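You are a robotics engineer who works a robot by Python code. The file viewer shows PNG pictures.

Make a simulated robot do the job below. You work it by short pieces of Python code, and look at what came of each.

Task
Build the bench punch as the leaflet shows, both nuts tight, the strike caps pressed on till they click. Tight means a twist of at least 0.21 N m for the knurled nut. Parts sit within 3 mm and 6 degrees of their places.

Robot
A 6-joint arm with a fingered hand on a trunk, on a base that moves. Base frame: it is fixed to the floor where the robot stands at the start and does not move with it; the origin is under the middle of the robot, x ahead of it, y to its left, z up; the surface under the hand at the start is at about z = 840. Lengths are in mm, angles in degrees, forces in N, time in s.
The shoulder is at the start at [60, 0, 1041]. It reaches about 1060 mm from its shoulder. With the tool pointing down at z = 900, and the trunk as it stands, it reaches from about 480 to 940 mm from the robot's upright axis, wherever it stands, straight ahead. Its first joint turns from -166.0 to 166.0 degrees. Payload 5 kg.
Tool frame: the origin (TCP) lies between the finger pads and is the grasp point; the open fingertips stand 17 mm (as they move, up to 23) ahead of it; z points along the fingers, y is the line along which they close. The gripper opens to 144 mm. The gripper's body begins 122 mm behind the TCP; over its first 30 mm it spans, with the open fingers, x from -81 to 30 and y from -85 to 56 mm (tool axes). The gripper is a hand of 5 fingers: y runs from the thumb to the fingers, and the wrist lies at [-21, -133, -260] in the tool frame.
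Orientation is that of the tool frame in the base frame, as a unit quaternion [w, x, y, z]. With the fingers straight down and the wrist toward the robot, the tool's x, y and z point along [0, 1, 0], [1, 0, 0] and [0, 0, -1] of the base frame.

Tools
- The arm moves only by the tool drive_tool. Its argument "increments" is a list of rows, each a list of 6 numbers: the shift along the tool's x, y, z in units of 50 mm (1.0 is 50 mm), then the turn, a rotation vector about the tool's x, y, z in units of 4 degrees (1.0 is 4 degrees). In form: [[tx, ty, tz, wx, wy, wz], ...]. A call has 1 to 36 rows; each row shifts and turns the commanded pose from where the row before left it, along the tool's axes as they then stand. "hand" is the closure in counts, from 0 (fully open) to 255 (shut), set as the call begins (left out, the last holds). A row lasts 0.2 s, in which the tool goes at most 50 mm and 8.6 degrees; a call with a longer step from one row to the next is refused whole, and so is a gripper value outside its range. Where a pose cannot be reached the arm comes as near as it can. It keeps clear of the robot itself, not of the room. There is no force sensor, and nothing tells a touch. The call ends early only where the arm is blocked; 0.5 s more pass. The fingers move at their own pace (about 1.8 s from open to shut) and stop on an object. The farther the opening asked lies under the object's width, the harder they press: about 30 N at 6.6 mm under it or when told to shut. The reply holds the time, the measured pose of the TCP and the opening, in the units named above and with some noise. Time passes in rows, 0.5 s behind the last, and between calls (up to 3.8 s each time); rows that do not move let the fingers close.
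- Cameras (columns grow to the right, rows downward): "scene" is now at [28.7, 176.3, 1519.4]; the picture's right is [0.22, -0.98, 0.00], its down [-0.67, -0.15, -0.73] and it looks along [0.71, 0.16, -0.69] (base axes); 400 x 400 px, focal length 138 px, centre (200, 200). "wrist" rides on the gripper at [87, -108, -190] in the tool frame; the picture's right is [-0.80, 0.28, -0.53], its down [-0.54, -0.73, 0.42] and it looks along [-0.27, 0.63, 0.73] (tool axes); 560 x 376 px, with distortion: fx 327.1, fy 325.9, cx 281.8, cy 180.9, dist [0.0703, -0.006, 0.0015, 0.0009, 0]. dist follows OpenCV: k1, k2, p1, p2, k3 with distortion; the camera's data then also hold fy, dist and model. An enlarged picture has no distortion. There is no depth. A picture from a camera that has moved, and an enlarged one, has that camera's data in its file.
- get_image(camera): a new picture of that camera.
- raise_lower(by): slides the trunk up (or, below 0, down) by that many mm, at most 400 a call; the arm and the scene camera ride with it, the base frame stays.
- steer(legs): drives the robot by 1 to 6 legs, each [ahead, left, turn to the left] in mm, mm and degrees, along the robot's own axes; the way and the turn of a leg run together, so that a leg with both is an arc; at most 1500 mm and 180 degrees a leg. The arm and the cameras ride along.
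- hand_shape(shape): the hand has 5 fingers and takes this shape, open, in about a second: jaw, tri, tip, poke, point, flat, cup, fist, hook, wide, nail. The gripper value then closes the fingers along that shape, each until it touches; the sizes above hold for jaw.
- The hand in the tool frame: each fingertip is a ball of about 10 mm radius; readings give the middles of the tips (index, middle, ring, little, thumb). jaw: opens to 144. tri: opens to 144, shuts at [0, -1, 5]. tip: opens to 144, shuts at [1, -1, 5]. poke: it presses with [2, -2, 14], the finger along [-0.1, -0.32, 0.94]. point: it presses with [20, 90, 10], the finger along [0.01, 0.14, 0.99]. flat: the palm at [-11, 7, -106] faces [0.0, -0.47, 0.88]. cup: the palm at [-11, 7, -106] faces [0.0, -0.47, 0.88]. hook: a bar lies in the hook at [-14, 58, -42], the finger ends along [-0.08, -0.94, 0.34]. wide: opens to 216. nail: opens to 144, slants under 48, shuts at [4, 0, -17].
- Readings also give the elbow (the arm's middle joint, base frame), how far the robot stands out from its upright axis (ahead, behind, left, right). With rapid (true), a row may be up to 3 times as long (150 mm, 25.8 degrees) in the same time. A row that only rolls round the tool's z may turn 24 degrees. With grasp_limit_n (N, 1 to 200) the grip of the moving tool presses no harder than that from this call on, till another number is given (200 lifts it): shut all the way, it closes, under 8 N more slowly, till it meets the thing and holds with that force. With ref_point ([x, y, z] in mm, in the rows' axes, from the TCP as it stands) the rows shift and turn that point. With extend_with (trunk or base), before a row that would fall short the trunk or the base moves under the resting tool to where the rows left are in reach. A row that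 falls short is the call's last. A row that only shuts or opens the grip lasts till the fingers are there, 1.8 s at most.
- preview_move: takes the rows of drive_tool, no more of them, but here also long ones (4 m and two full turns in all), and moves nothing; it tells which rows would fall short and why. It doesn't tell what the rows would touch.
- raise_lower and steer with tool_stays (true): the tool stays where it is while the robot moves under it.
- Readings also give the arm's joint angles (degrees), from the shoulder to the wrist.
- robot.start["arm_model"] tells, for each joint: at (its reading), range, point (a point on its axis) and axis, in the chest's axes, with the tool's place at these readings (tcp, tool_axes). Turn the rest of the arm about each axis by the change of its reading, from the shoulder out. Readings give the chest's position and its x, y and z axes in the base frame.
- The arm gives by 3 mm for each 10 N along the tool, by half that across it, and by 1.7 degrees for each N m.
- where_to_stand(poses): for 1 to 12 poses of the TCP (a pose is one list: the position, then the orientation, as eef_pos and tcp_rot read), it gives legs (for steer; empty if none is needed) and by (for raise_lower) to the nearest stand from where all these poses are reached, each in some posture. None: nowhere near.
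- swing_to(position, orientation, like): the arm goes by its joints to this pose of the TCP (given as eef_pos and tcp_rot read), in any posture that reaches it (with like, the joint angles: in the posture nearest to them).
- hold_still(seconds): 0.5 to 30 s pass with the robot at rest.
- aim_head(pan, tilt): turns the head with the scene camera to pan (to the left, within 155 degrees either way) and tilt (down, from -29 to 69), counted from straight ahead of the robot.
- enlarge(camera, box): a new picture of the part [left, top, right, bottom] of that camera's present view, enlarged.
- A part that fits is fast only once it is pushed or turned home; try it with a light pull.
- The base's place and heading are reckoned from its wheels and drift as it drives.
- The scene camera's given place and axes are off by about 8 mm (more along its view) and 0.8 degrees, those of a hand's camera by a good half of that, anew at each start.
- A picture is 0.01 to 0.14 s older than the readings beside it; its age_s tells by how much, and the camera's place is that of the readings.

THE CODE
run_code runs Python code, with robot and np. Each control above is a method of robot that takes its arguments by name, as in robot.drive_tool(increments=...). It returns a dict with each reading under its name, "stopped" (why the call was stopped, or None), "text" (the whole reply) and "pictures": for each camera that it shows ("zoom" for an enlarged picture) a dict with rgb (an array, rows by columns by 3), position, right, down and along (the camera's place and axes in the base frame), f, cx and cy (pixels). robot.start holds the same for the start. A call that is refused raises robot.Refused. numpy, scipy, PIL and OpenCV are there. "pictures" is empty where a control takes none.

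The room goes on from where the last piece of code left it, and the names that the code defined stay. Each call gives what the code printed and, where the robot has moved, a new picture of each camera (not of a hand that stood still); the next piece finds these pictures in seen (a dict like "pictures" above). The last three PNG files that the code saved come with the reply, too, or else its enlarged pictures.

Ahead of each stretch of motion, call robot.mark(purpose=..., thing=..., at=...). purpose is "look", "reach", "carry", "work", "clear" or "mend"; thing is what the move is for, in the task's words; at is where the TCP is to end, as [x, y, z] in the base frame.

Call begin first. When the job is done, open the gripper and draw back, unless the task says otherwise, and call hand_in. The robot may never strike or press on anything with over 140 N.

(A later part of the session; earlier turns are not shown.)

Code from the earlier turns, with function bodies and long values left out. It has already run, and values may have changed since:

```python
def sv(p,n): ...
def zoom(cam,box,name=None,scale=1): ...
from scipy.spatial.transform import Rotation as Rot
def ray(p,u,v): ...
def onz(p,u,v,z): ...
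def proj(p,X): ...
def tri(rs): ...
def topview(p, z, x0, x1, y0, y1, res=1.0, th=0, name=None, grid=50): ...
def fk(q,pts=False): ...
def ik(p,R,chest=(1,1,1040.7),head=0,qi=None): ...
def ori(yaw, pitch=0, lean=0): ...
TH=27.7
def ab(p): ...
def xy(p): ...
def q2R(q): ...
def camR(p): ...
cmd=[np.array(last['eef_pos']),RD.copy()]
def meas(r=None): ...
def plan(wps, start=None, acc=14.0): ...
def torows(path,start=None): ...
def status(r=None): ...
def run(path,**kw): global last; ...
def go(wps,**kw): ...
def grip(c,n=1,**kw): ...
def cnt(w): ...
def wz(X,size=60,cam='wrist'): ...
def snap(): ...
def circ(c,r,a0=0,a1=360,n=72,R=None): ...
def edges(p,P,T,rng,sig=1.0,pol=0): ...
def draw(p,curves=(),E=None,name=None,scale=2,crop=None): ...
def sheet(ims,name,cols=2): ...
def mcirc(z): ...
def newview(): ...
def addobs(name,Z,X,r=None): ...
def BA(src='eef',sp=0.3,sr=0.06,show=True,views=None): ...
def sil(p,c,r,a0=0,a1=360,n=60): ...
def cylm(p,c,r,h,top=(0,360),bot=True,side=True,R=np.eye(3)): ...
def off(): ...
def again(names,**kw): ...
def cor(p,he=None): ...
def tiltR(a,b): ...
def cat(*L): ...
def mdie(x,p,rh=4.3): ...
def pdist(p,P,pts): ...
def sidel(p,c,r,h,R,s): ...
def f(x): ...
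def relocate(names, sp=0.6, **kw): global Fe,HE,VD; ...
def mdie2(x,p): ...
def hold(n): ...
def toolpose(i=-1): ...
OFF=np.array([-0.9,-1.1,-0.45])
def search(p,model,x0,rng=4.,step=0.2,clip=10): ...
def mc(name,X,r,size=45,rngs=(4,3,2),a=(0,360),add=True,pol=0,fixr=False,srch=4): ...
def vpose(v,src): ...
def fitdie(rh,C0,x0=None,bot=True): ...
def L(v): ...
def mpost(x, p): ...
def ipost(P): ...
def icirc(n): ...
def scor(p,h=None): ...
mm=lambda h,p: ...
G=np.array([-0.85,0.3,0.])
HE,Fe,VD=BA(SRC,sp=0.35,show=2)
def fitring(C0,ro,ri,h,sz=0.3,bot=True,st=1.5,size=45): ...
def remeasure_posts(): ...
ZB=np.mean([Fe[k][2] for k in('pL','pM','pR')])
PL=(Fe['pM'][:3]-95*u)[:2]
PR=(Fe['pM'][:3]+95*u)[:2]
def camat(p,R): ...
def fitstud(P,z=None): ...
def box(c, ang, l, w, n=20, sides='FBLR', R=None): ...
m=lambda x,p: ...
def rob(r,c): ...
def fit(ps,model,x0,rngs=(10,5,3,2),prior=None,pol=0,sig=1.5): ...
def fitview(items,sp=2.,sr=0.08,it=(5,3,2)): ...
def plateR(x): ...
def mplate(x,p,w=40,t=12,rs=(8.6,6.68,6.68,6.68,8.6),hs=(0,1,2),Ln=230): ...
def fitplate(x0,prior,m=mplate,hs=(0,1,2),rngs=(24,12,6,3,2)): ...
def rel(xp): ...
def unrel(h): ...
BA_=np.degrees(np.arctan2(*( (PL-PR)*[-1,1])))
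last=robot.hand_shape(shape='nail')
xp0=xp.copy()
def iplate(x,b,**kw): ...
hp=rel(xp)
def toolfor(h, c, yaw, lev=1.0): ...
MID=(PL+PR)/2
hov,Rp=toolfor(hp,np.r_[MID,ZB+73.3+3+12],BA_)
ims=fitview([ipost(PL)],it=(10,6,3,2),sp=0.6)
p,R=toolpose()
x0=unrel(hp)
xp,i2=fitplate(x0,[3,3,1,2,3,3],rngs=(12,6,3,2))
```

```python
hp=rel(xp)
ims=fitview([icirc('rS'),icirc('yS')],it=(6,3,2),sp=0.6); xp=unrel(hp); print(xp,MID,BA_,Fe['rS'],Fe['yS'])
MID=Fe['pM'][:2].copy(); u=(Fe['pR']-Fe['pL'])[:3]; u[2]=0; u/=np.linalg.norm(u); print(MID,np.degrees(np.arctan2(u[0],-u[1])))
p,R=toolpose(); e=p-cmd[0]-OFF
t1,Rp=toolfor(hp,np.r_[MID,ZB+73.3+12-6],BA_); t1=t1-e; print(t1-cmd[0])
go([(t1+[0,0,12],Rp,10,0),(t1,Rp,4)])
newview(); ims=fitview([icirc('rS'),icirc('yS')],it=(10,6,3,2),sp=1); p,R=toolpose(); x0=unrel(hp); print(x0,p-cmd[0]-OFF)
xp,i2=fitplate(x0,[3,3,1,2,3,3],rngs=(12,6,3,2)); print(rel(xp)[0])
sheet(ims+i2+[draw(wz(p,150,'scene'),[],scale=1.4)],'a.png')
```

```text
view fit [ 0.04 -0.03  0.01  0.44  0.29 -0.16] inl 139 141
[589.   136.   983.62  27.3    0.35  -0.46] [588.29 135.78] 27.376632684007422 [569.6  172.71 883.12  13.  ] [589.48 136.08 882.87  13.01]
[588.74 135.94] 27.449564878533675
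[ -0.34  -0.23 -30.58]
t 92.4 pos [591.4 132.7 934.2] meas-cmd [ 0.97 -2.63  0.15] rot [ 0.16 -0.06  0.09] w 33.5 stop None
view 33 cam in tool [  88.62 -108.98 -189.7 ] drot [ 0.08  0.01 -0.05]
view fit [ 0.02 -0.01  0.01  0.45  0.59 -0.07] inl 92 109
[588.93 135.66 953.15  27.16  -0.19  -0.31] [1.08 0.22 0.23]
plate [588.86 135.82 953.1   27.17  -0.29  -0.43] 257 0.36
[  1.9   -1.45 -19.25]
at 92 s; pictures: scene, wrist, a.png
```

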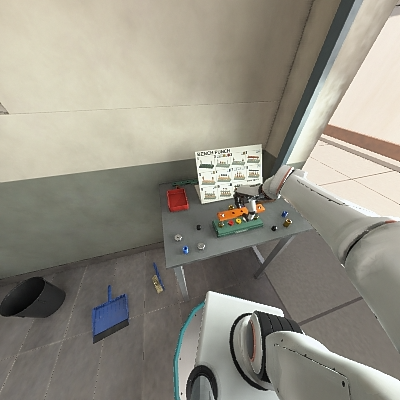

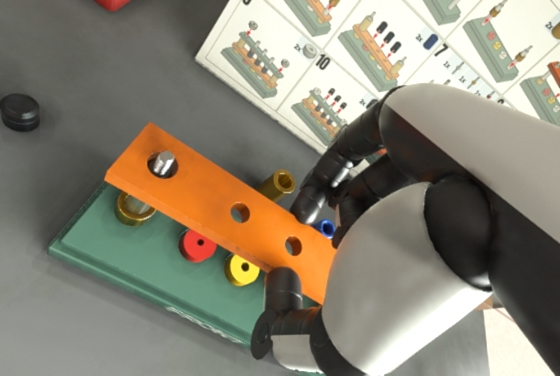

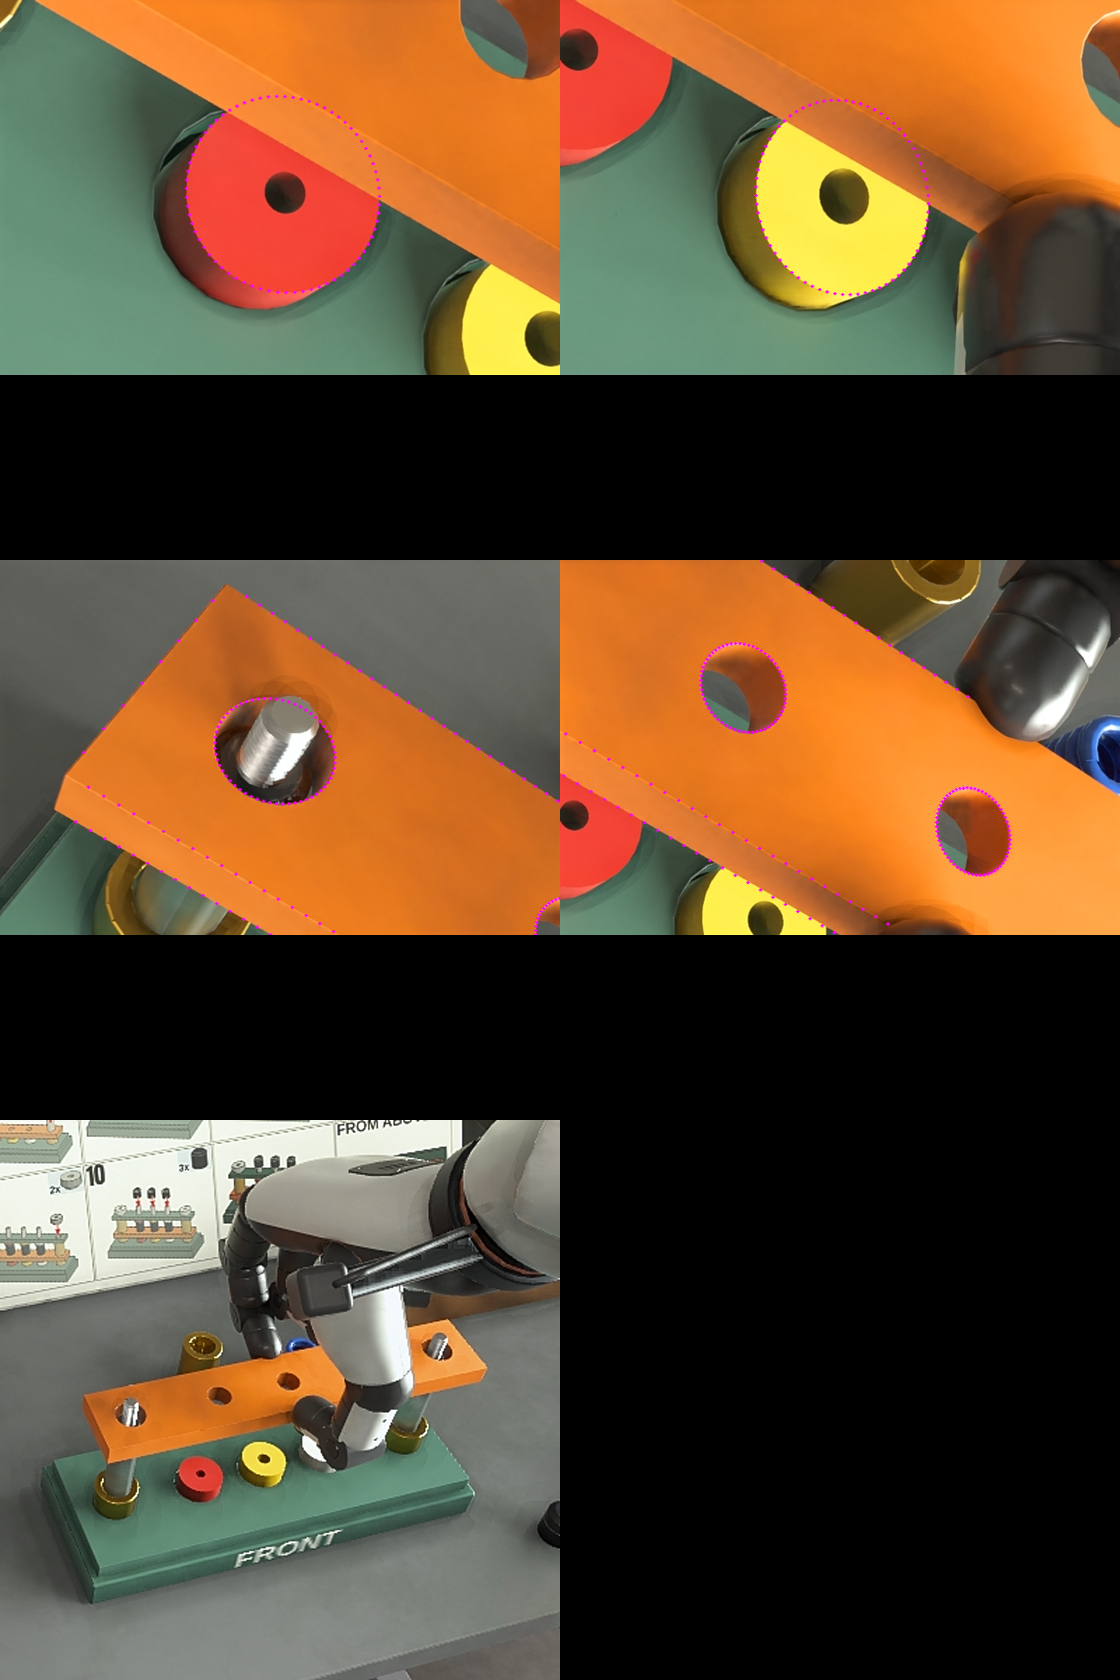

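```python
hp=rel(xp); dz=xp[2]-(ZB+28)
Rp=Rot.from_euler('z',0.15,degrees=True).as_matrix()@cmd[1]
go([(cmd[0]-[0,0,dz],Rp,9)])
newview(); ims=fitview([(np.r_[PL,ZB+70],50,lambda p:cat(cylm(p,[*PL,ZB+71.75],8,35,top=(-90,90),bot=False),circ([*PL,ZB+90.75],2.98,n=30),cylm(p,[*PL,ZB+89.55],4,14,top=(-90,90),bot=False)))],it=(10,6,3,2),sp=1); p,R=toolpose(); x0=unrel(hp); print(x0,p-cmd[0]-OFF)
xp,i2=fitplate(x0,[3,3,1,2,3,3],rngs=(12,6,3,2)); print(rel(xp)[0],ZB+28)
sheet(ims+i2+[draw(wz(p,150,'scene'),[],scale=1.4)],'a.png')
```

```text
t 94.2 pos [590.4 133.7 884.5] meas-cmd [-0.03 -1.63  1.82] rot [0.03 0.16 0.03] w 33.5 stop None
view 34 cam in tool [  87.91 -108.28 -188.59] drot [-0.03  0.01 -0.05]
view fit [ 0.01  0.01 -0.   -0.17 -0.36  0.57] inl 133 164
[588.01 135.18 902.85  27.26  -0.41  -0.11] [ 0.15 -0.5   1.34]
plate [588.3  135.36 901.66  27.36  -0.27  -1.63] 236 0.41
[  1.93  -1.07 -18.07] 901.7373621906518
at 94 s; pictures: scene, wrist, a.png
```

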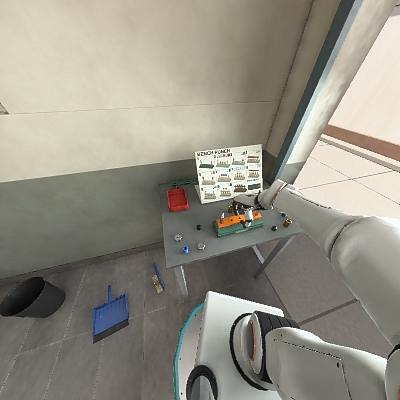

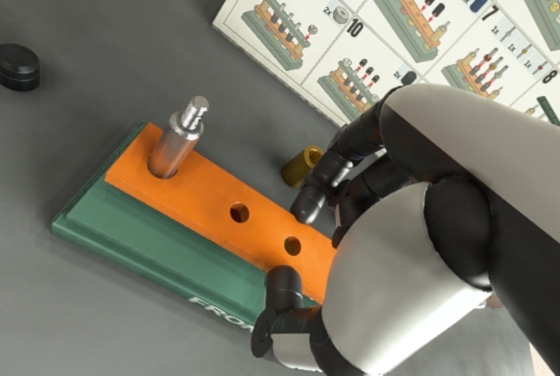

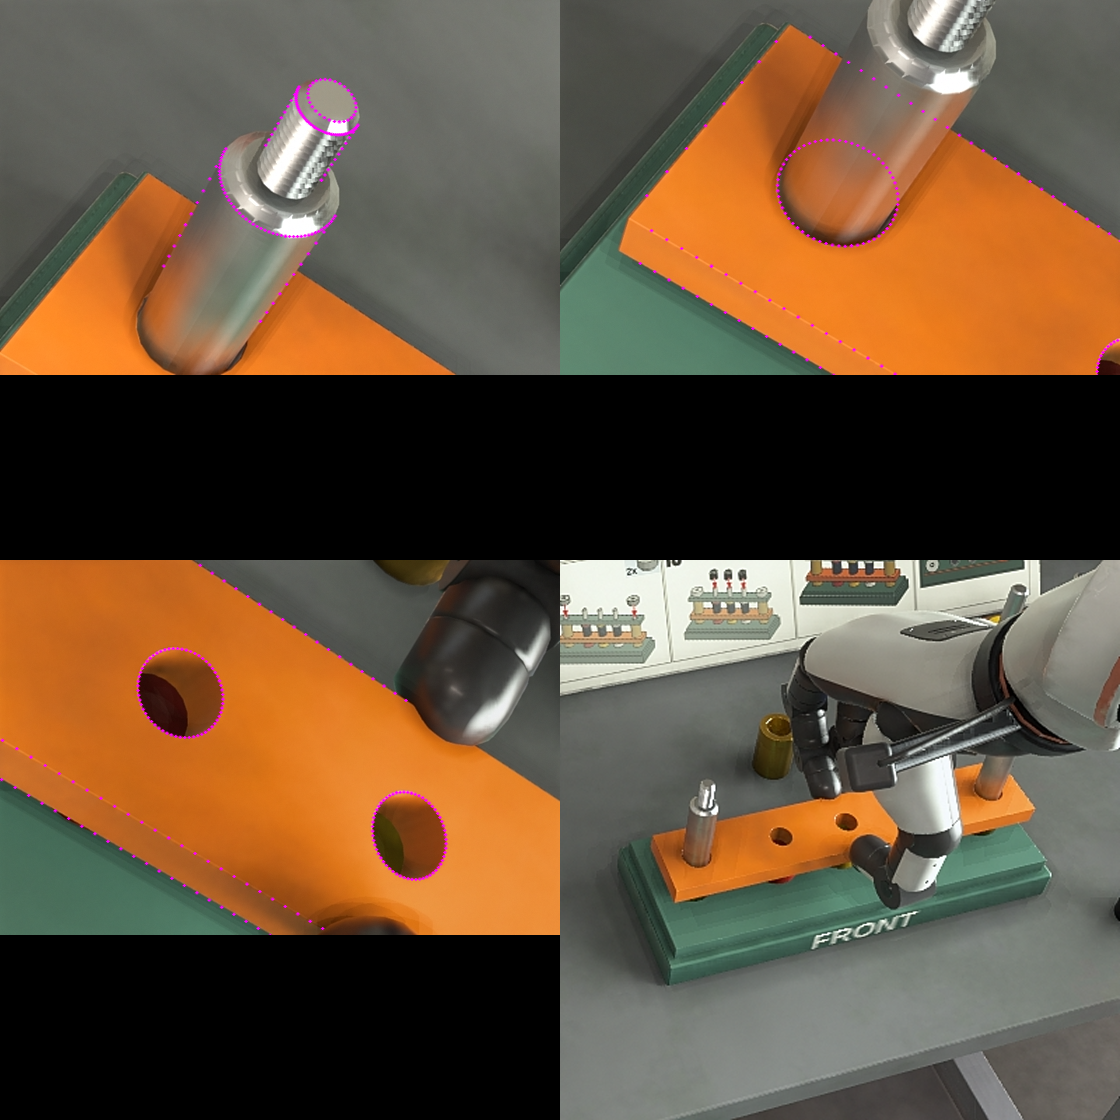

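```python
robot.mark(purpose='clear',thing='orange plate',at=L([*cmd[0][:2],995]))
grip(cnt(50),2)
go([(np.r_[cmd[0][:2],960],cmd[1],35,20),(np.r_[cmd[0][:2]+[20,10],995],ori(TH),35)])
Rg=ori(TH); C=Fe['long1'][:3].copy(); tgt=C-Rg@(G+[0,0,-2.5])-OFF
robot.mark(purpose='reach',thing='long spacer',at=L(tgt))
last=robot.hand_shape(shape='tri')
go([(np.r_[tgt[:2],985],Rg,22,30),(tgt+[0,0,30],Rg,22,0),(tgt,Rg,15)],hand=cnt(36))
newview(); IMS=[]; C2,_=mc('long1',C,13); p,R=toolpose(); print(R.T@(C2-p),last['fingertips'])
sheet(IMS+[draw(wz(p,150,'scene'),[],scale=1.4)],'a.png')
```

```text
t 95.9 pos [590.4 133.3 882.7] meas-cmd [-0.03 -2.03  0.02] rot [0.12 0.1  0.03] w 50.2 stop None
t 97.5 pos [610.9 143.5 996.2] meas-cmd [ 0.47 -1.83  1.2 ] rot [-0.2   0.12 -0.37] w 50.2 stop None
t 101.0 pos [679.5 177.8 880.3] meas-cmd [ 0.03 -0.63  0.47] rot [-0.04  0.16 -0.37] w 36.4 stop None
view 35 cam in tool [  85.35 -109.9  -188.24] drot [0.01 0.   0.07]
long1 [678.79 176.61 881.88] r 12.95 69 / 72 0.17
[-0.2  -0.24 -2.48] [[12.3, 28.1, 5.4], [-11.7, 27.6, 6.1], [-35.1, -10.0, -78.9], [-49.9, -11.6, -88.4], [-0.4, -29.2, 3.6]]
at 101 s; pictures: scene, wrist, a.png
```

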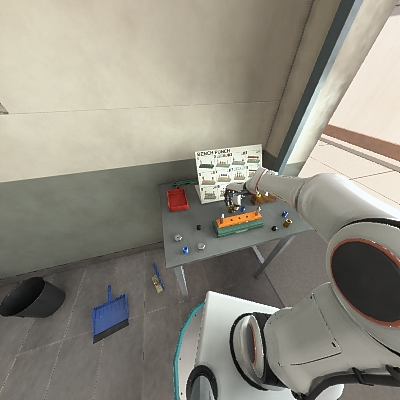

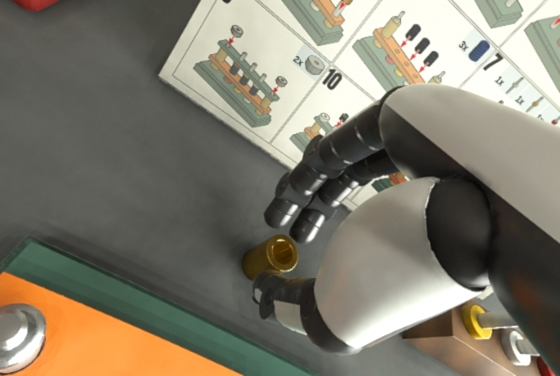

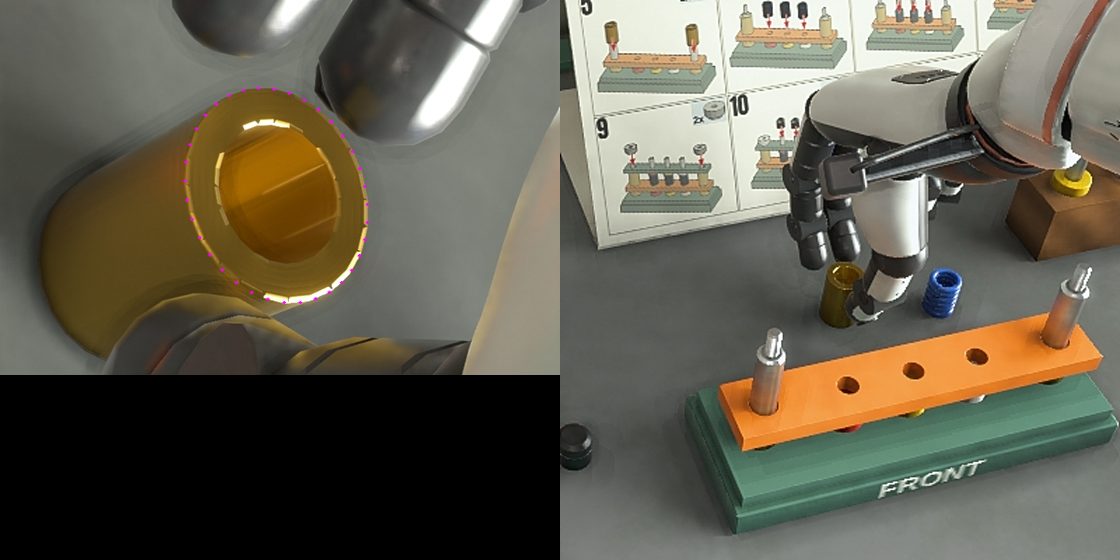

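```python
grip(255,2,grasp_limit_n=10); print(last['fingertips'])
newview(); p,R=toolpose()
def fitring(C0,ro,ri,h,sz=0.3,bot=True,st=1.5,size=None,t0=(0,0)):
    Z=wz(C0-[0,0,h*0.35],size or max(45,h*1.4))
    m=(lambda x,p:cat(cylm(p,x[:3],ro,h,bot=bot,R=tiltR(x[3],x[4])),circ(x[:3],x[5],n=60,R=tiltR(x[3],x[4]))))
    x=search(Z,lambda x,p:cat(circ(x[:3],ro),circ(x[:3],ri,n=60)),[*C0,*t0,ri])
    x,i=fit(Z,m,x,rngs=(8,5,3,2),prior=[9,9,sz,st,st,.3]); print('ring',x,i['inl'],i['n'],round(i['med'],2))
    return x,Z,m
x,Z,m=fitring(C2,13,8.43,38); held=R.T@(x[:3]-p); hb=R.T@(x[:3]-38*tiltR(x[3],x[4])[:,2]-p); print(held,hb)
im1=draw(Z,[m(x,Z)],scale=1.5)
assert 10<last['width']<23 and abs(x[3])<4 and abs(x[4])<4
hov=np.r_[PL,ZB+73.3+3]-Rg@hb-OFF
robot.mark(purpose='carry',thing='long spacer',at=L([*hov[:2],ZB+64]))
go([(np.r_[cmd[0][:2],1015],Rg,40,35),(np.r_[hov[:2],1015],Rg,40,8),(hov,Rg,12)])
newview(); p,R=toolpose()
xo=np.r_[MID,ZB+28,BA_,0,0]
x,Z,m=fitring(p+R@held,13,8.43,38,st=2); bot=x[:3]-38*tiltR(x[3],x[4])[:,2]; print(bot,PL,R.T@(x[:3]-p),p-cmd[0]-OFF)
sheet([im1,draw(Z,[m(x,Z),ipost(PL)[2](Z)],scale=1.5)],'a.png',1)
```

```text
t 102.5 pos [679.1 178.  879.8] meas-cmd [-0.37 -0.43 -0.03] rot [-0.1   0.06 -0.37] w 15.7 stop None
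[[12.1, 17.4, 5.9], [-11.7, 16.2, 6.2], [-35.3, -9.9, -82.8], [-51.4, -11.0, -92.6], [1.3, -21.1, 3.8]]
view 36 cam in tool [  86.41 -109.56 -190.5 ] drot [0.01 0.13 0.06]
ring [679.31 176.82 881.95  -0.08   0.68   8.44] 119 156 0.3
[-0.8   0.46 -2.22] [-0.65  0.17 35.78]
t 105.1 pos [545.  220.4 985.8] meas-cmd [-0.05 -1.34 -0.47] rot [-0.02  0.41  0.04] w 15.6 stop None
view 37 cam in tool [  86.84 -108.76 -190.53] drot [ 0.04 -0.01  0.18]
ring [545.67 220.05 988.34  -0.3    0.46   8.45] 109 156 0.29
[545.37 219.86 950.34] [544.61 220.14] [-0.91  0.74 -2.29] [ 0.43 -0.12  0.24]
at 105 s; pictures: scene, wrist, a.png
```

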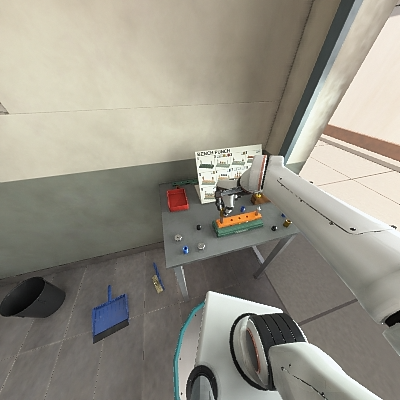

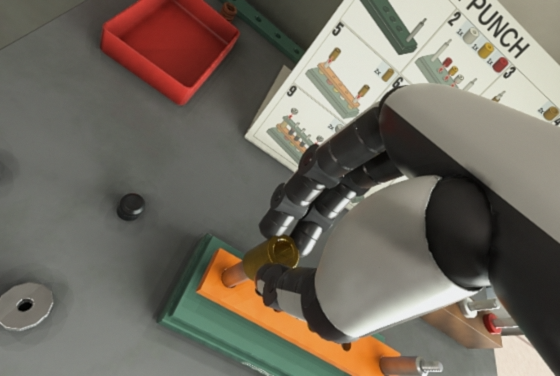

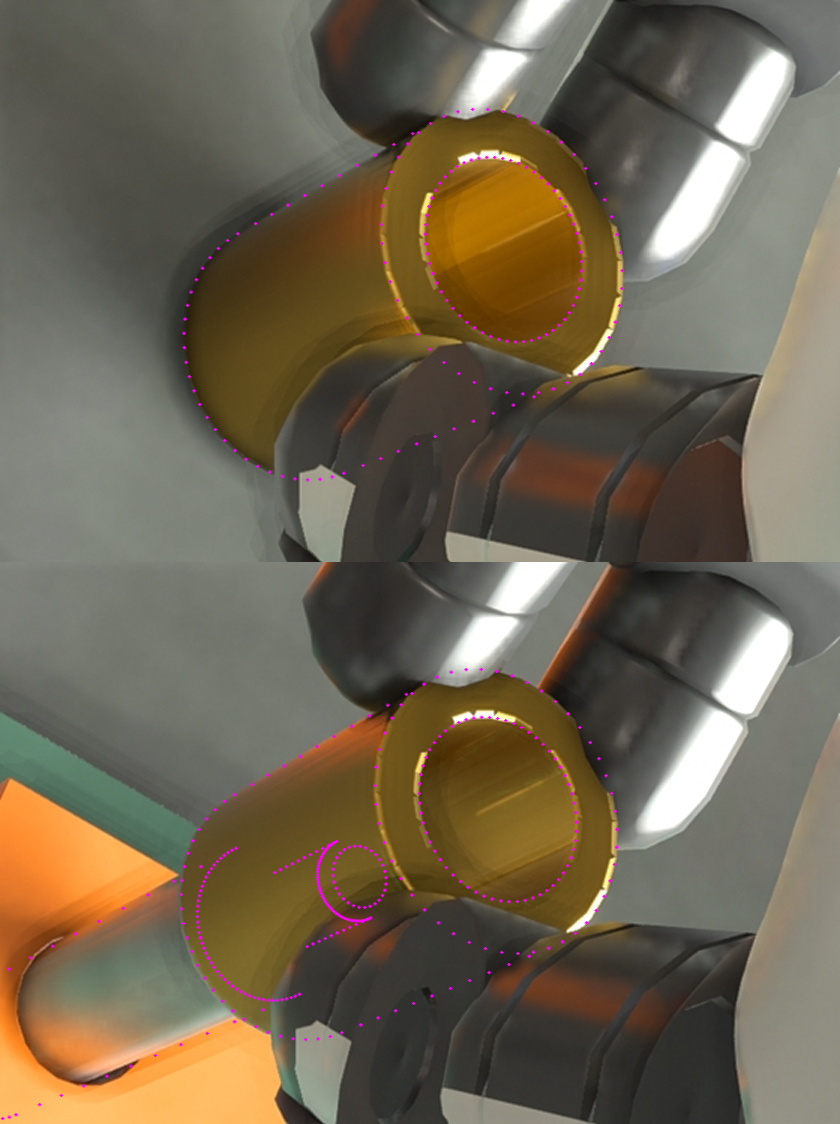

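```python
def sides(p,c,r,z0,z1,n=14):
    d=p['position'][:2]-np.array(c[:2]); az=np.arctan2(d[1],d[0]); hw=np.arccos(r/np.hypot(*d)); Ls=[]
    for s in(-1,1):
        a=az+s*hw; Ls.append((np.c_[np.full(n,c[0]+r*np.cos(a)),np.full(n,c[1]+r*np.sin(a)),np.linspace(z0,z1,n)],np.tile([0,0,1.],(n,1))))
    return cat(*Ls)
def nearc(p,c,r,w=80,n=30):
    d=p['position'][:2]-np.array(c[:2]); az=np.degrees(np.arctan2(d[1],d[0])); return circ(c,r,az-w,az+w,n)
def postlow(P,z0=29,z1=55):
    Z=wz(np.r_[P,ZB+38],45); m=lambda x,p:cat(sides(p,x,8,ZB+z0,ZB+z1),nearc(p,[x[0],x[1],ZB+28],8.55))
    x,i=fit(Z,m,P,rngs=(8,4,2),prior=[1,1]); print('post',x,i['inl'],i['n']); return x,draw(Z,[m(x,Z)],scale=1)
Pm,im=postlow(PL)
d=np.r_[(Pm+PL)/2-(2*bot[:2]+x[:2])/3,0]; dz=bot[2]-(ZB+28)-0.5; print(d,dz)
go([(cmd[0]+d-[0,0,1],None,4,0),(cmd[0]+d-[0,0,10],None,5,0),(cmd[0]+d-[0,0,dz],None,12)])
newview(); p,R=toolpose(); print(p-cmd[0]-OFF)
x,Z,m=fitring(p+R@held,13,8.43,38,st=2); print(x[2]-ZB,R.T@(x[:3]-p))
sheet([im,draw(Z,[m(x,Z)],scale=1),draw(wz(p,100,'scene'),[],scale=1.4)],'a.png')
```

```text
post [544.36 220.44] 37 58
[-0.99  0.37  0.  ] 48.10090979003712
t 106.7 pos [543.  221.1 938.6] meas-cmd [-1.06 -1.    0.43] rot [0.02 0.26 0.04] w 14.0 stop None
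view 38 cam in tool [  84.41 -109.66 -189.79] drot [0.04 0.17 0.01]
[-0.18 -0.85  0.34]
ring [544.51 219.82 940.28  -0.5    0.6    8.45] 102 156 0.33
66.54621622668833 [-0.99  1.18 -2.23]
at 107 s; pictures: scene, wrist, a.png
```

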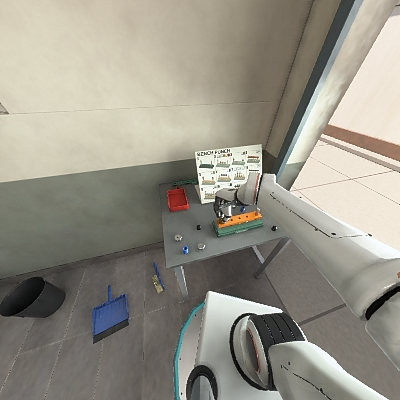

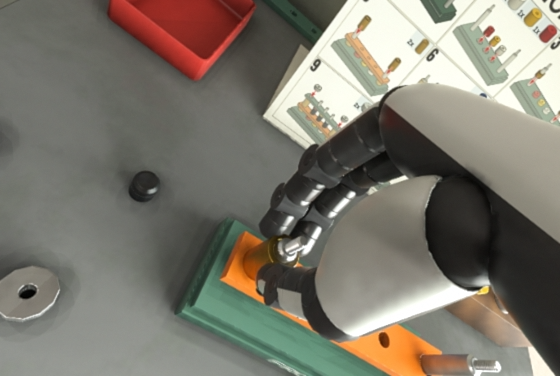

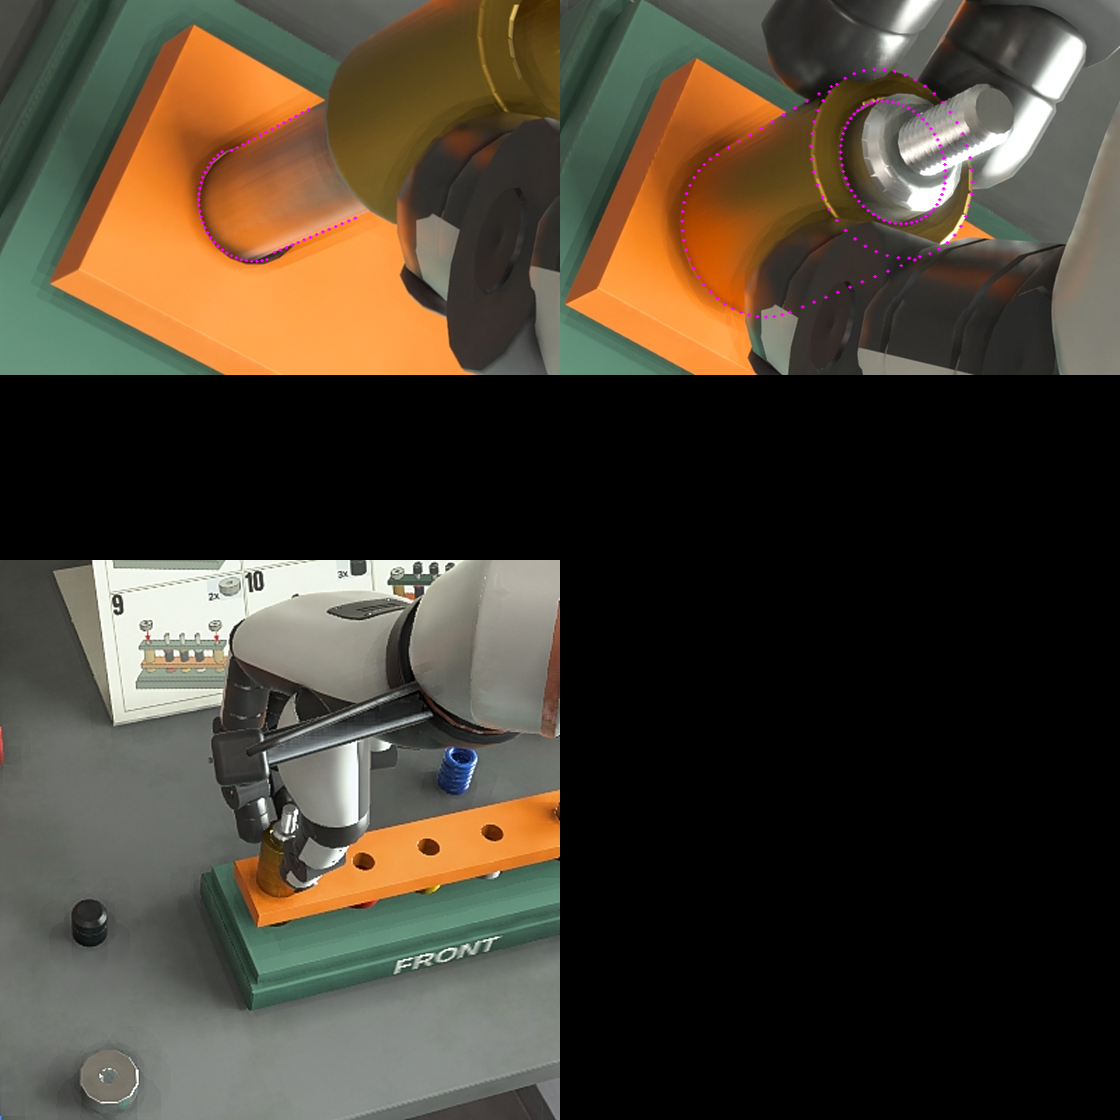

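```python
robot.mark(purpose='clear',thing='long spacer',at=L([*cmd[0][:2],995]))
grip(cnt(36),2)
Rg=ori(TH); C=np.array([641,-113.5,881.8])
robot.mark(purpose='reach',thing='long spacer',at=L(C))
go([(np.r_[cmd[0][:2],1000],cmd[1],35,20),((622,-50,1000),Rg,48,40),(C+[0,0,45],Rg,35)])
newview(); IMS=[]; C2,_=mc('long2',C,13,srch=7); p,R=toolpose(); print(R.T@(C2-p))
A=cor(zoom('wrist',[0,0,560,376],'b.png',2)); sheet(IMS,'a.png')
```

```text
t 108.3 pos [542.9 221.5 938.4] meas-cmd [-1.16 -0.6   0.23] rot [0.02 0.26 0.04] w 36.3 stop None
t 111.5 pos [ 640.9 -113.7  926.3] meas-cmd [-0.1 -0.2 -0.5] rot [0.08 0.35 0.04] w 36.4 stop None
view 39 cam in tool [  84.9  -109.32 -190.33] drot [0.21 0.12 0.06]
long2 [ 641.87 -112.37  881.8 ] r 12.92 69 / 72 0.24
[ 1.    2.52 44.6 ]
at 112 s; pictures: scene, wrist, b.png, a.png
```

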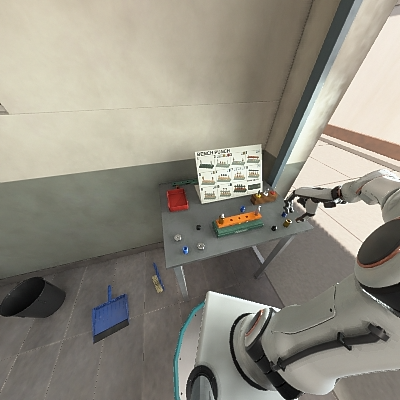

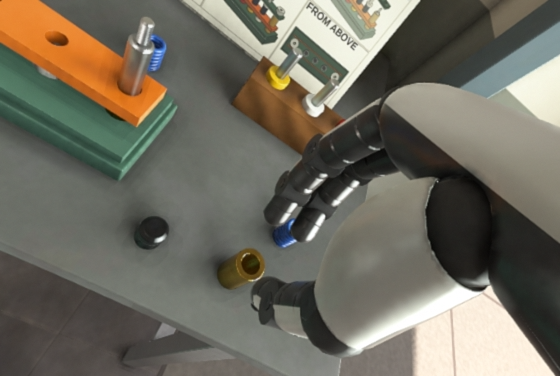

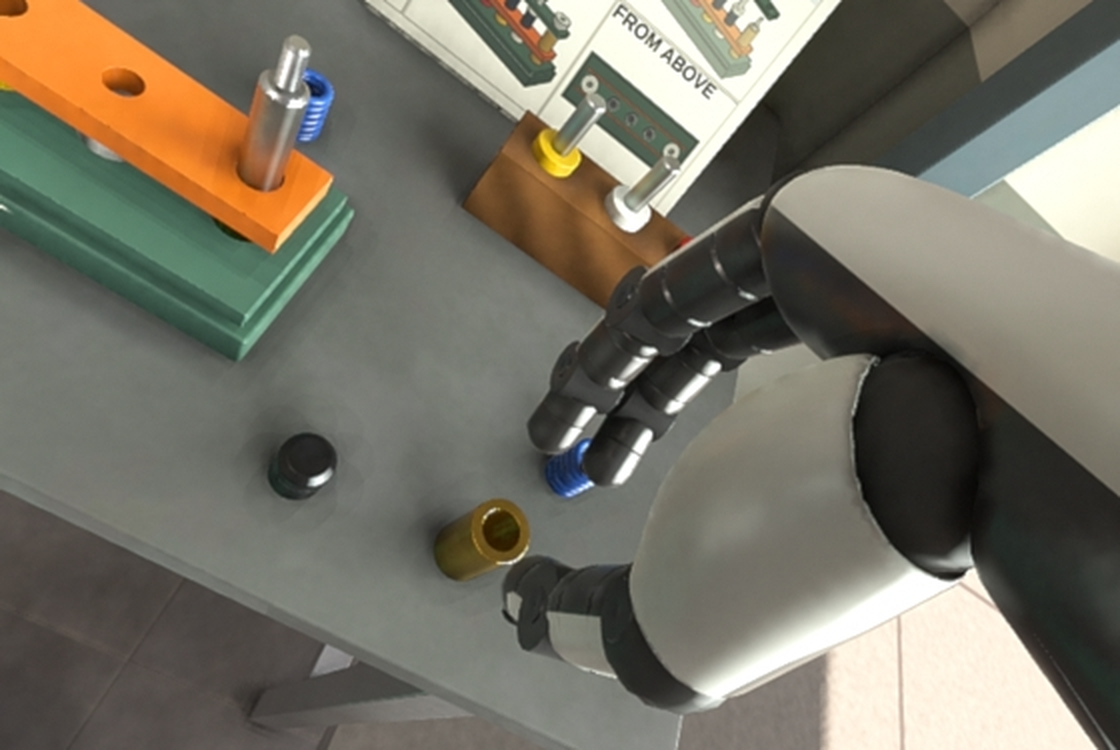

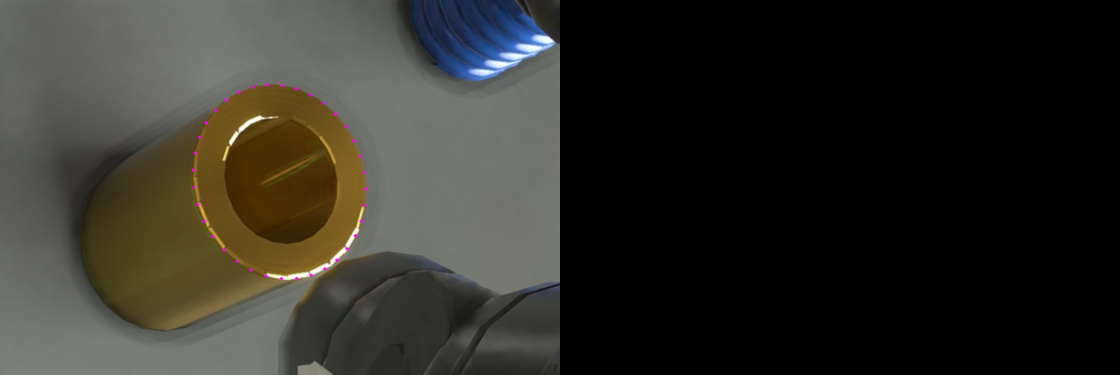

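```python
ZT=843.8
def mcap(x,p,zb=None,R=np.eye(3)):
    # x,y,r,h side,h total,r top
    b=np.array([x[0],x[1],ZT if zb is None else zb])
    return cat(cylm(p,b+R[:,2]*x[3],x[2],x[3],R=R),circ(b+R[:,2]*x[4],x[5],n=40,R=R))
X=onz(A,311/2,459/2,ZT+24); Z=wz(X-[0,0,10],40); xc,i=fit(Z,mcap,[X[0],X[1],11,21,24,8],rngs=(14,8,4,2),prior=[3,3,1,3,3,2]); print('cap',xc,i['inl'],i['n'])
ims=[draw(Z,[mcap(xc,Z)],scale=1),draw(Z,[],scale=1)]
Z=wz((711,-114,855),40); m=lambda x,p:cat(nearc(p,[x[0],x[1],ZT+1],11,85),sides(p,x,11,ZT+2,ZT+15)); x=search(Z,m,[711,-114],5); xs2,i=fit(Z,m,x,rngs=(4,2)); print('spring2',xs2); ims.append(draw(Z,[m(xs2,Z)],scale=1))
X=onz(A,557/2,150/2,897); Z=wz(X+[0,0,10],70); ims.append(draw(Z,[],scale=1)); ZP39=Z; print(X)
sheet(ims,'a.png')
tgt=C2-Rg@(G+[0,0,-2.5])-OFF
go([(tgt+[0,0,25],Rg,20,8),(tgt,Rg,15)])
grip(255,2,grasp_limit_n=10); print(last['fingertips'])
newview(); p,R=toolpose()
x,Z,m=fitring(C2,13,8.43,38); held=R.T@(x[:3]-p); hb=R.T@(x[:3]-38*tiltR(x[3],x[4])[:,2]-p); print(held,hb)
im1=draw(Z,[m(x,Z)],scale=1.5)
assert 10<last['width']<23 and abs(x[3])<4 and abs(x[4])<4
hov=np.r_[PR,ZB+73.3+3]-Rg@hb-OFF
robot.mark(purpose='carry',thing='long spacer',at=L([*hov[:2],ZB+64]))
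go([(np.r_[cmd[0][:2],1015],Rg,40,50),(np.r_[hov[:2],1015],Rg,40,8),(hov,Rg,12)])
newview(); p,R=toolpose()
x,Z,m=fitring(p+R@held,13,8.43,38,st=2); bot=x[:3]-38*tiltR(x[3],x[4])[:,2]; print(bot,PR,R.T@(x[:3]-p),p-cmd[0]-OFF)
Pm,im=postlow(PR)
sheet([im1,draw(Z,[m(x,Z)],scale=1.5),im],'b.png',1)
```

```text
cap [601.85 -46.61  10.9   18.25  23.31   8.78] 86 136
spring2 [ 710.31 -115.2 ]
[793.91  29.49 897.  ]
t 112.9 pos [ 641.7 -113.3  879.1] meas-cmd [-0.41 -2.64 -0.65] rot [0.08 0.35 0.04] w 36.4 stop None
t 114.4 pos [ 641.6 -113.3  879.1] meas-cmd [-0.51 -2.64 -0.65] rot [0.08 0.35 0.04] w 14.9 stop None
[[11.8, 15.9, 6.4], [-11.9, 17.0, 4.8], [-35.0, -9.7, -84.1], [-50.8, -11.0, -92.0], [0.3, -21.1, 3.9]]
view 40 cam in tool [  86.91 -109.28 -189.82] drot [0.   0.09 0.07]
ring [ 641.68 -113.55  881.8    -0.09    0.41    8.43] 117 156 0.28
[-0.99  0.06 -2.63] [-1.1   0.03 35.37]
t 117.3 pos [632.1  51.1 985.9] meas-cmd [-0.24 -2.38  0.05] rot [ 0.18  0.29 -0.12] w 14.0 stop None
view 41 cam in tool [  87.26 -109.4  -188.82] drot [-0.18 -0.01  0.06]
ring [632.49  51.41 987.98  -2.07   0.26   8.42] 118 156 0.29
[632.32  50.04 950.01] [631.98  51.42] [-0.48  0.83 -2.57] [ 0.09 -0.93  0.02]
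post [631.68  51.8 ] 38 58
at 117 s; pictures: scene, wrist, a.png, b.png
```

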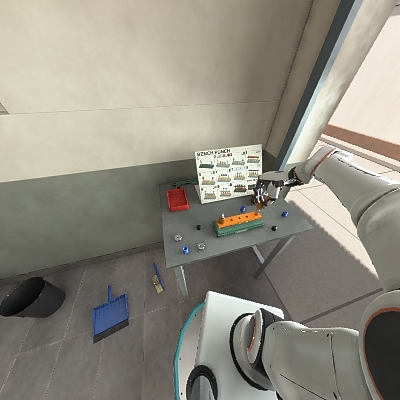

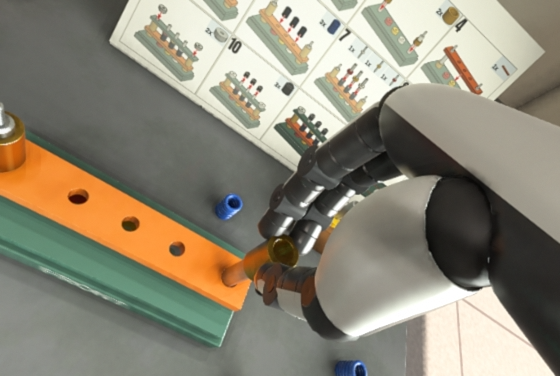

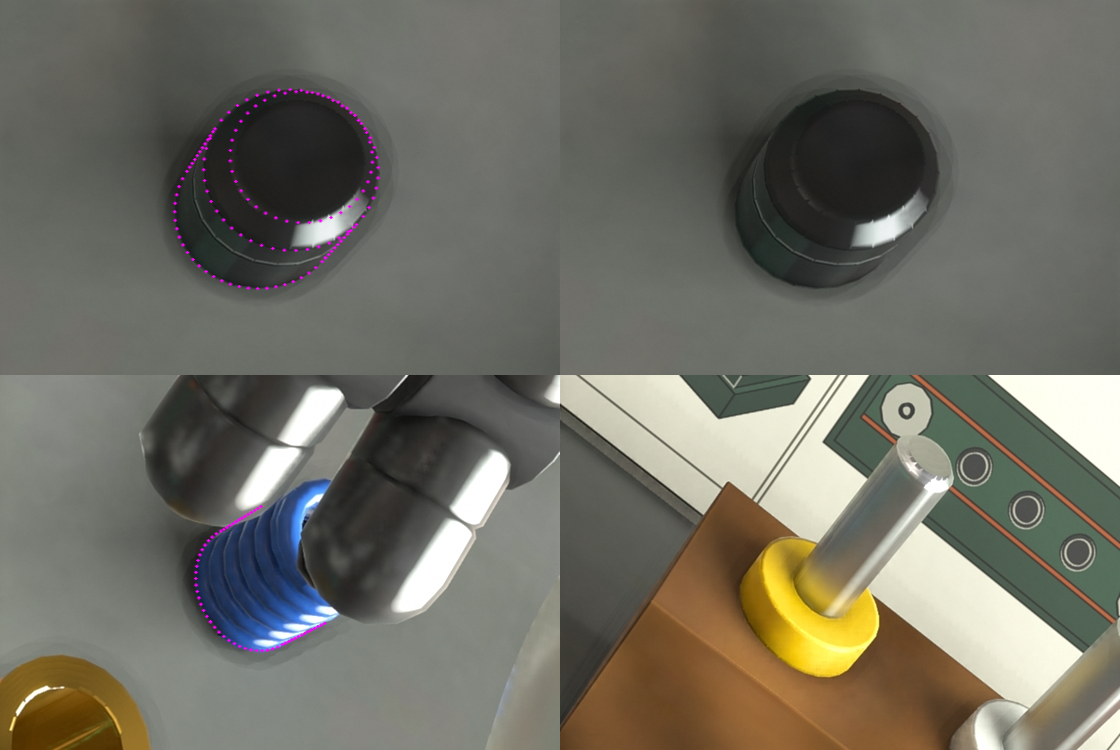

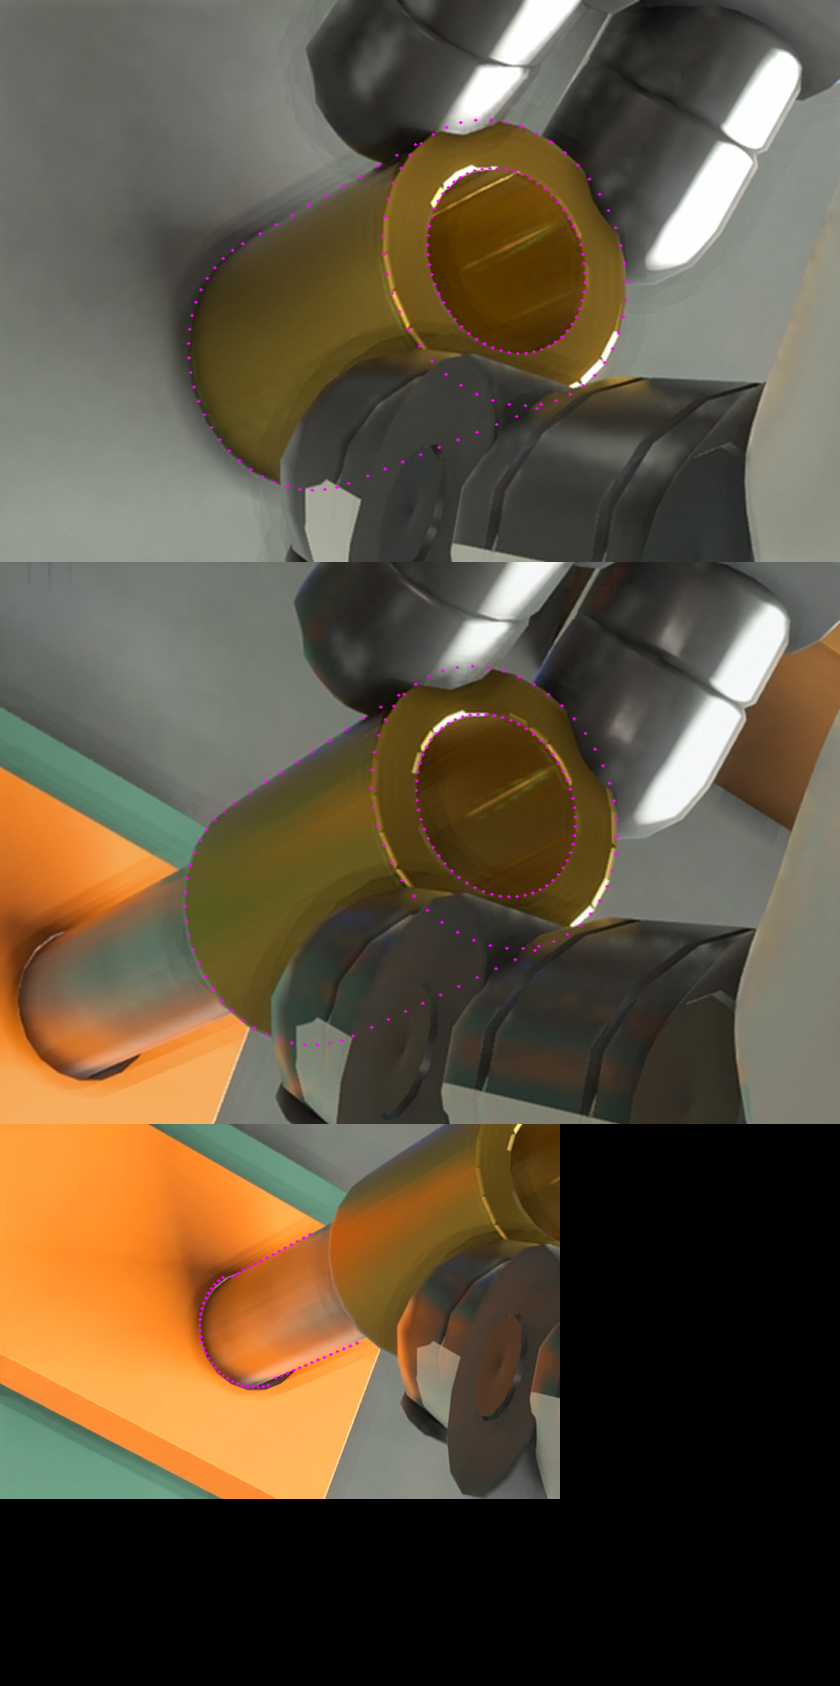

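```python
IMS=[]
for n,k in(('hL','pL'),('hM','pM'),('hR','pR')): mc(n,np.r_[Fe[k][:2],ZB+28],6.68,srch=1.5)
def align(T,Rt,target,frac=1.0):
    # commanded pose that brings the held point T to target and undoes the tilt Rt
    p,R=toolpose(); dR=Rot.from_rotvec(-frac*Rot.from_matrix(Rt).as_rotvec()).as_matrix()
    return cmd[0]+(np.array(target)-dR@(T-p))-p, dR@cmd[1]
t1,Rp=align(x[:3],tiltR(x[3],x[4]),np.r_[(Pm+PR)/2,x[2]]); dz=bot[2]-(ZB+28)-0.5; print(t1-cmd[0],dz)
go([(t1-[0,0,1],Rp,4,0),(t1-[0,0,10],Rp,5,0),(t1-[0,0,dz],Rp,12)])
newview(); IMS=[]
relocate(['hL','hM','hR'],sp=0.5); p,R=toolpose(); print(p-cmd[0]-OFF)
x,Z,m=fitring(p+R@held,13,8.43,38,st=2); print(x[2]-ZB,R.T@(x[:3]-p))
sheet([draw(Z,[m(x,Z)],scale=1),draw(wz(p,100,'scene'),[],scale=1.4)],'a.png')
```

```text
hL [568.59 172.68 901.74] r 6.68 59 / 72 0.27
hM [587.89 135.52 901.74] r 6.67 56 / 72 0.31
hR [607.07  98.18 901.74] r 6.59 61 / 72 0.21
[-0.66  0.29 -0.  ] 47.770579454173344
t 120.2 pos [631.5  52.6 939.2] meas-cmd [-0.18 -1.17  1.12] rot [-0.31 -0.14  0.04] w 13.9 stop None
view 42 cam in tool [  86.98 -109.03 -189.24] drot [ 0.08  0.1  -0.  ]
hL [569.09 172.69 901.74] r 6.68 57 / 72 0.28
hM [588.47 135.57 901.74] r 6.69 57 / 72 0.32
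hR [607.74  98.29 901.74] r 6.59 62 / 72 0.27
view corr [-0.    0.01  0.   -0.2  -0.01  0.01] HE [-0.35  0.28  0.12 -1.65 -2.85  0.75]
[-0.1  -0.13  0.55]
ring [632.08  52.48 940.76  -0.51   0.49   8.58] 88 156 0.47
67.02203918751343 [-0.63  1.25 -2.57]
at 120 s; pictures: scene, wrist, a.png
```

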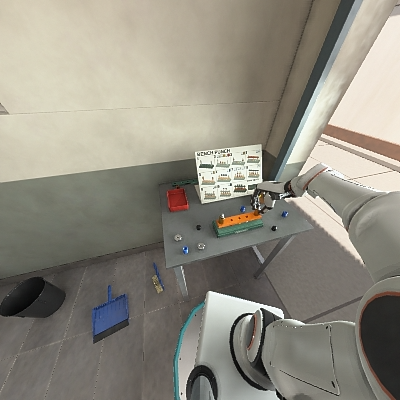

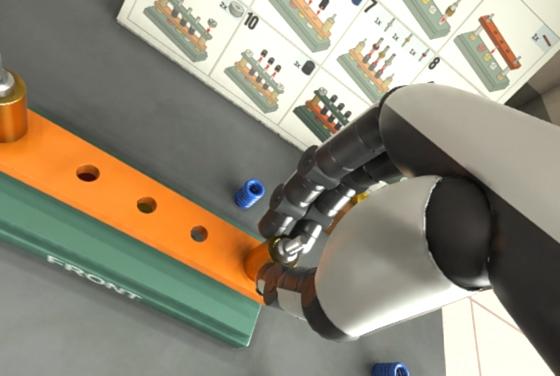

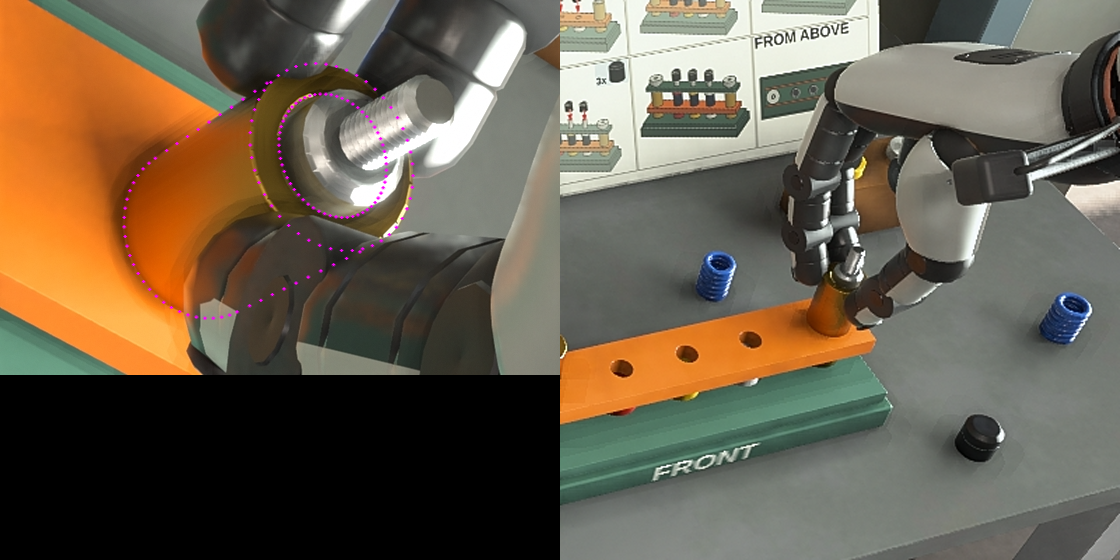

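```python
def torus(p,c,Rc,rw,s,a0=0,a1=360,n=48,R=None):
    P,T=circ(c,Rc,a0,a1,n,R); N=np.cross(T,P-p['position']); N/=np.linalg.norm(N,axis=1)[:,None]
    N*=np.sign((N*(P-c)).sum(1))[:,None]; return P+s*rw*N,T
def mspring(p,c,h,Rc=8.8,rw=2.1,R=np.eye(3)):
    c=np.array(c,float); d=R.T@(p['position']-c); az=np.degrees(np.arctan2(d[1],d[0])); ez=R[:,2]
    Ls=[torus(p,c-rw*ez,Rc,rw,-1,az-100,az+100,36,R),torus(p,c-rw*ez,Rc,rw,1,az+95,az+265,36,R),torus(p,c-(h-rw)*ez,Rc,rw,1,az-85,az+85,36,R)]
    r=Rc+rw-0.25; hw=np.arccos(r/np.hypot(d[0],d[1]))
    for s in(-1,1):
        a=np.radians(az)+s*hw; t=np.linspace(.15,.85,14)[:,None]; Ls.append((c+R@np.array([r*np.cos(a),r*np.sin(a),0])-t*h*ez,np.tile(ez,(14,1))))
    return cat(*Ls)
Z=wz((699.8,110.2,860),45); m=lambda x,p:mspring(p,[x[0],x[1],ZT+x[2]],x[2],x[3],x[4])
xs1,i=fit(Z,m,[699.8,110.2,30,8.8,2.1],rngs=(8,4,2),prior=[3,3,3,1,1]); print(xs1,i['inl'],i['n']); draw(Z,[m(xs1,Z)],name='a.png',scale=2)
robot.mark(purpose='clear',thing='long spacer',at=L([*cmd[0][:2],995]))
grip(cnt(36),2)
Rg=ori(57); C=np.r_[xs2,ZT+xs1[2]]; GS=np.array([-0.3,1.5,-6.]); tgt=C-Rg@GS-OFF
robot.mark(purpose='reach',thing='blue spring',at=L(tgt))
go([(np.r_[cmd[0][:2],995],cmd[1],35,15),(np.r_[tgt[:2],985],Rg,45,40),(tgt+[0,0,25],Rg,30,0),(tgt,Rg,14)],hand=cnt(30))
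newview(); p,R=toolpose()
def fitspring(C0,h,sz=0.3,st=2.,t0=(0,0)):
    Z=wz(C0-[0,0,h*.4],45); m=lambda x,p:mspring(p,x[:3],h,SP[0],SP[1],tiltR(x[3],x[4]))
    x=search(Z,m,[*C0,*t0],3); x,i=fit(Z,m,x,rngs=(10,6,3,2),prior=[9,9,sz,st,st]); print('spring',x,i['inl'],i['n'],round(i['med'],2)); return x,Z,m
SP=xs1[3:]; HS=xs1[2]
x,Z,m=fitspring(C,HS,st=0.1); print(R.T@(x[:3]-p),last['fingertips']); draw(Z,[m(x,Z)],name='b.png',scale=2);
```

```text
[699.06 109.61  29.42   8.77   2.09] 106 136
t 121.8 pos [631.   52.8 938.7] meas-cmd [-0.68 -0.97  0.62] rot [-0.15 -0.1   0.04] w 36.6 stop None
t 124.8 pos [ 708.8 -117.7  867.4] meas-cmd [-1.34 -2.51 -0.27] rot [-0.14 -0.08  0.12] w 29.9 stop None
view 43 cam in tool [  87.75 -108.02 -190.57] drot [ 0.08  0.11 -0.16]
spring [ 710.96 -114.96  873.38    0.     -0.  ] 83 136 0.59
[-0.7   2.71 -5.88] [[12.9, 25.0, 5.6], [-11.7, 25.7, 6.2], [-35.0, -11.0, -78.5], [-50.0, -10.2, -86.9], [-0.5, -26.1, 4.7]]
at 125 s; pictures: scene, wrist, a.png, b.png
```

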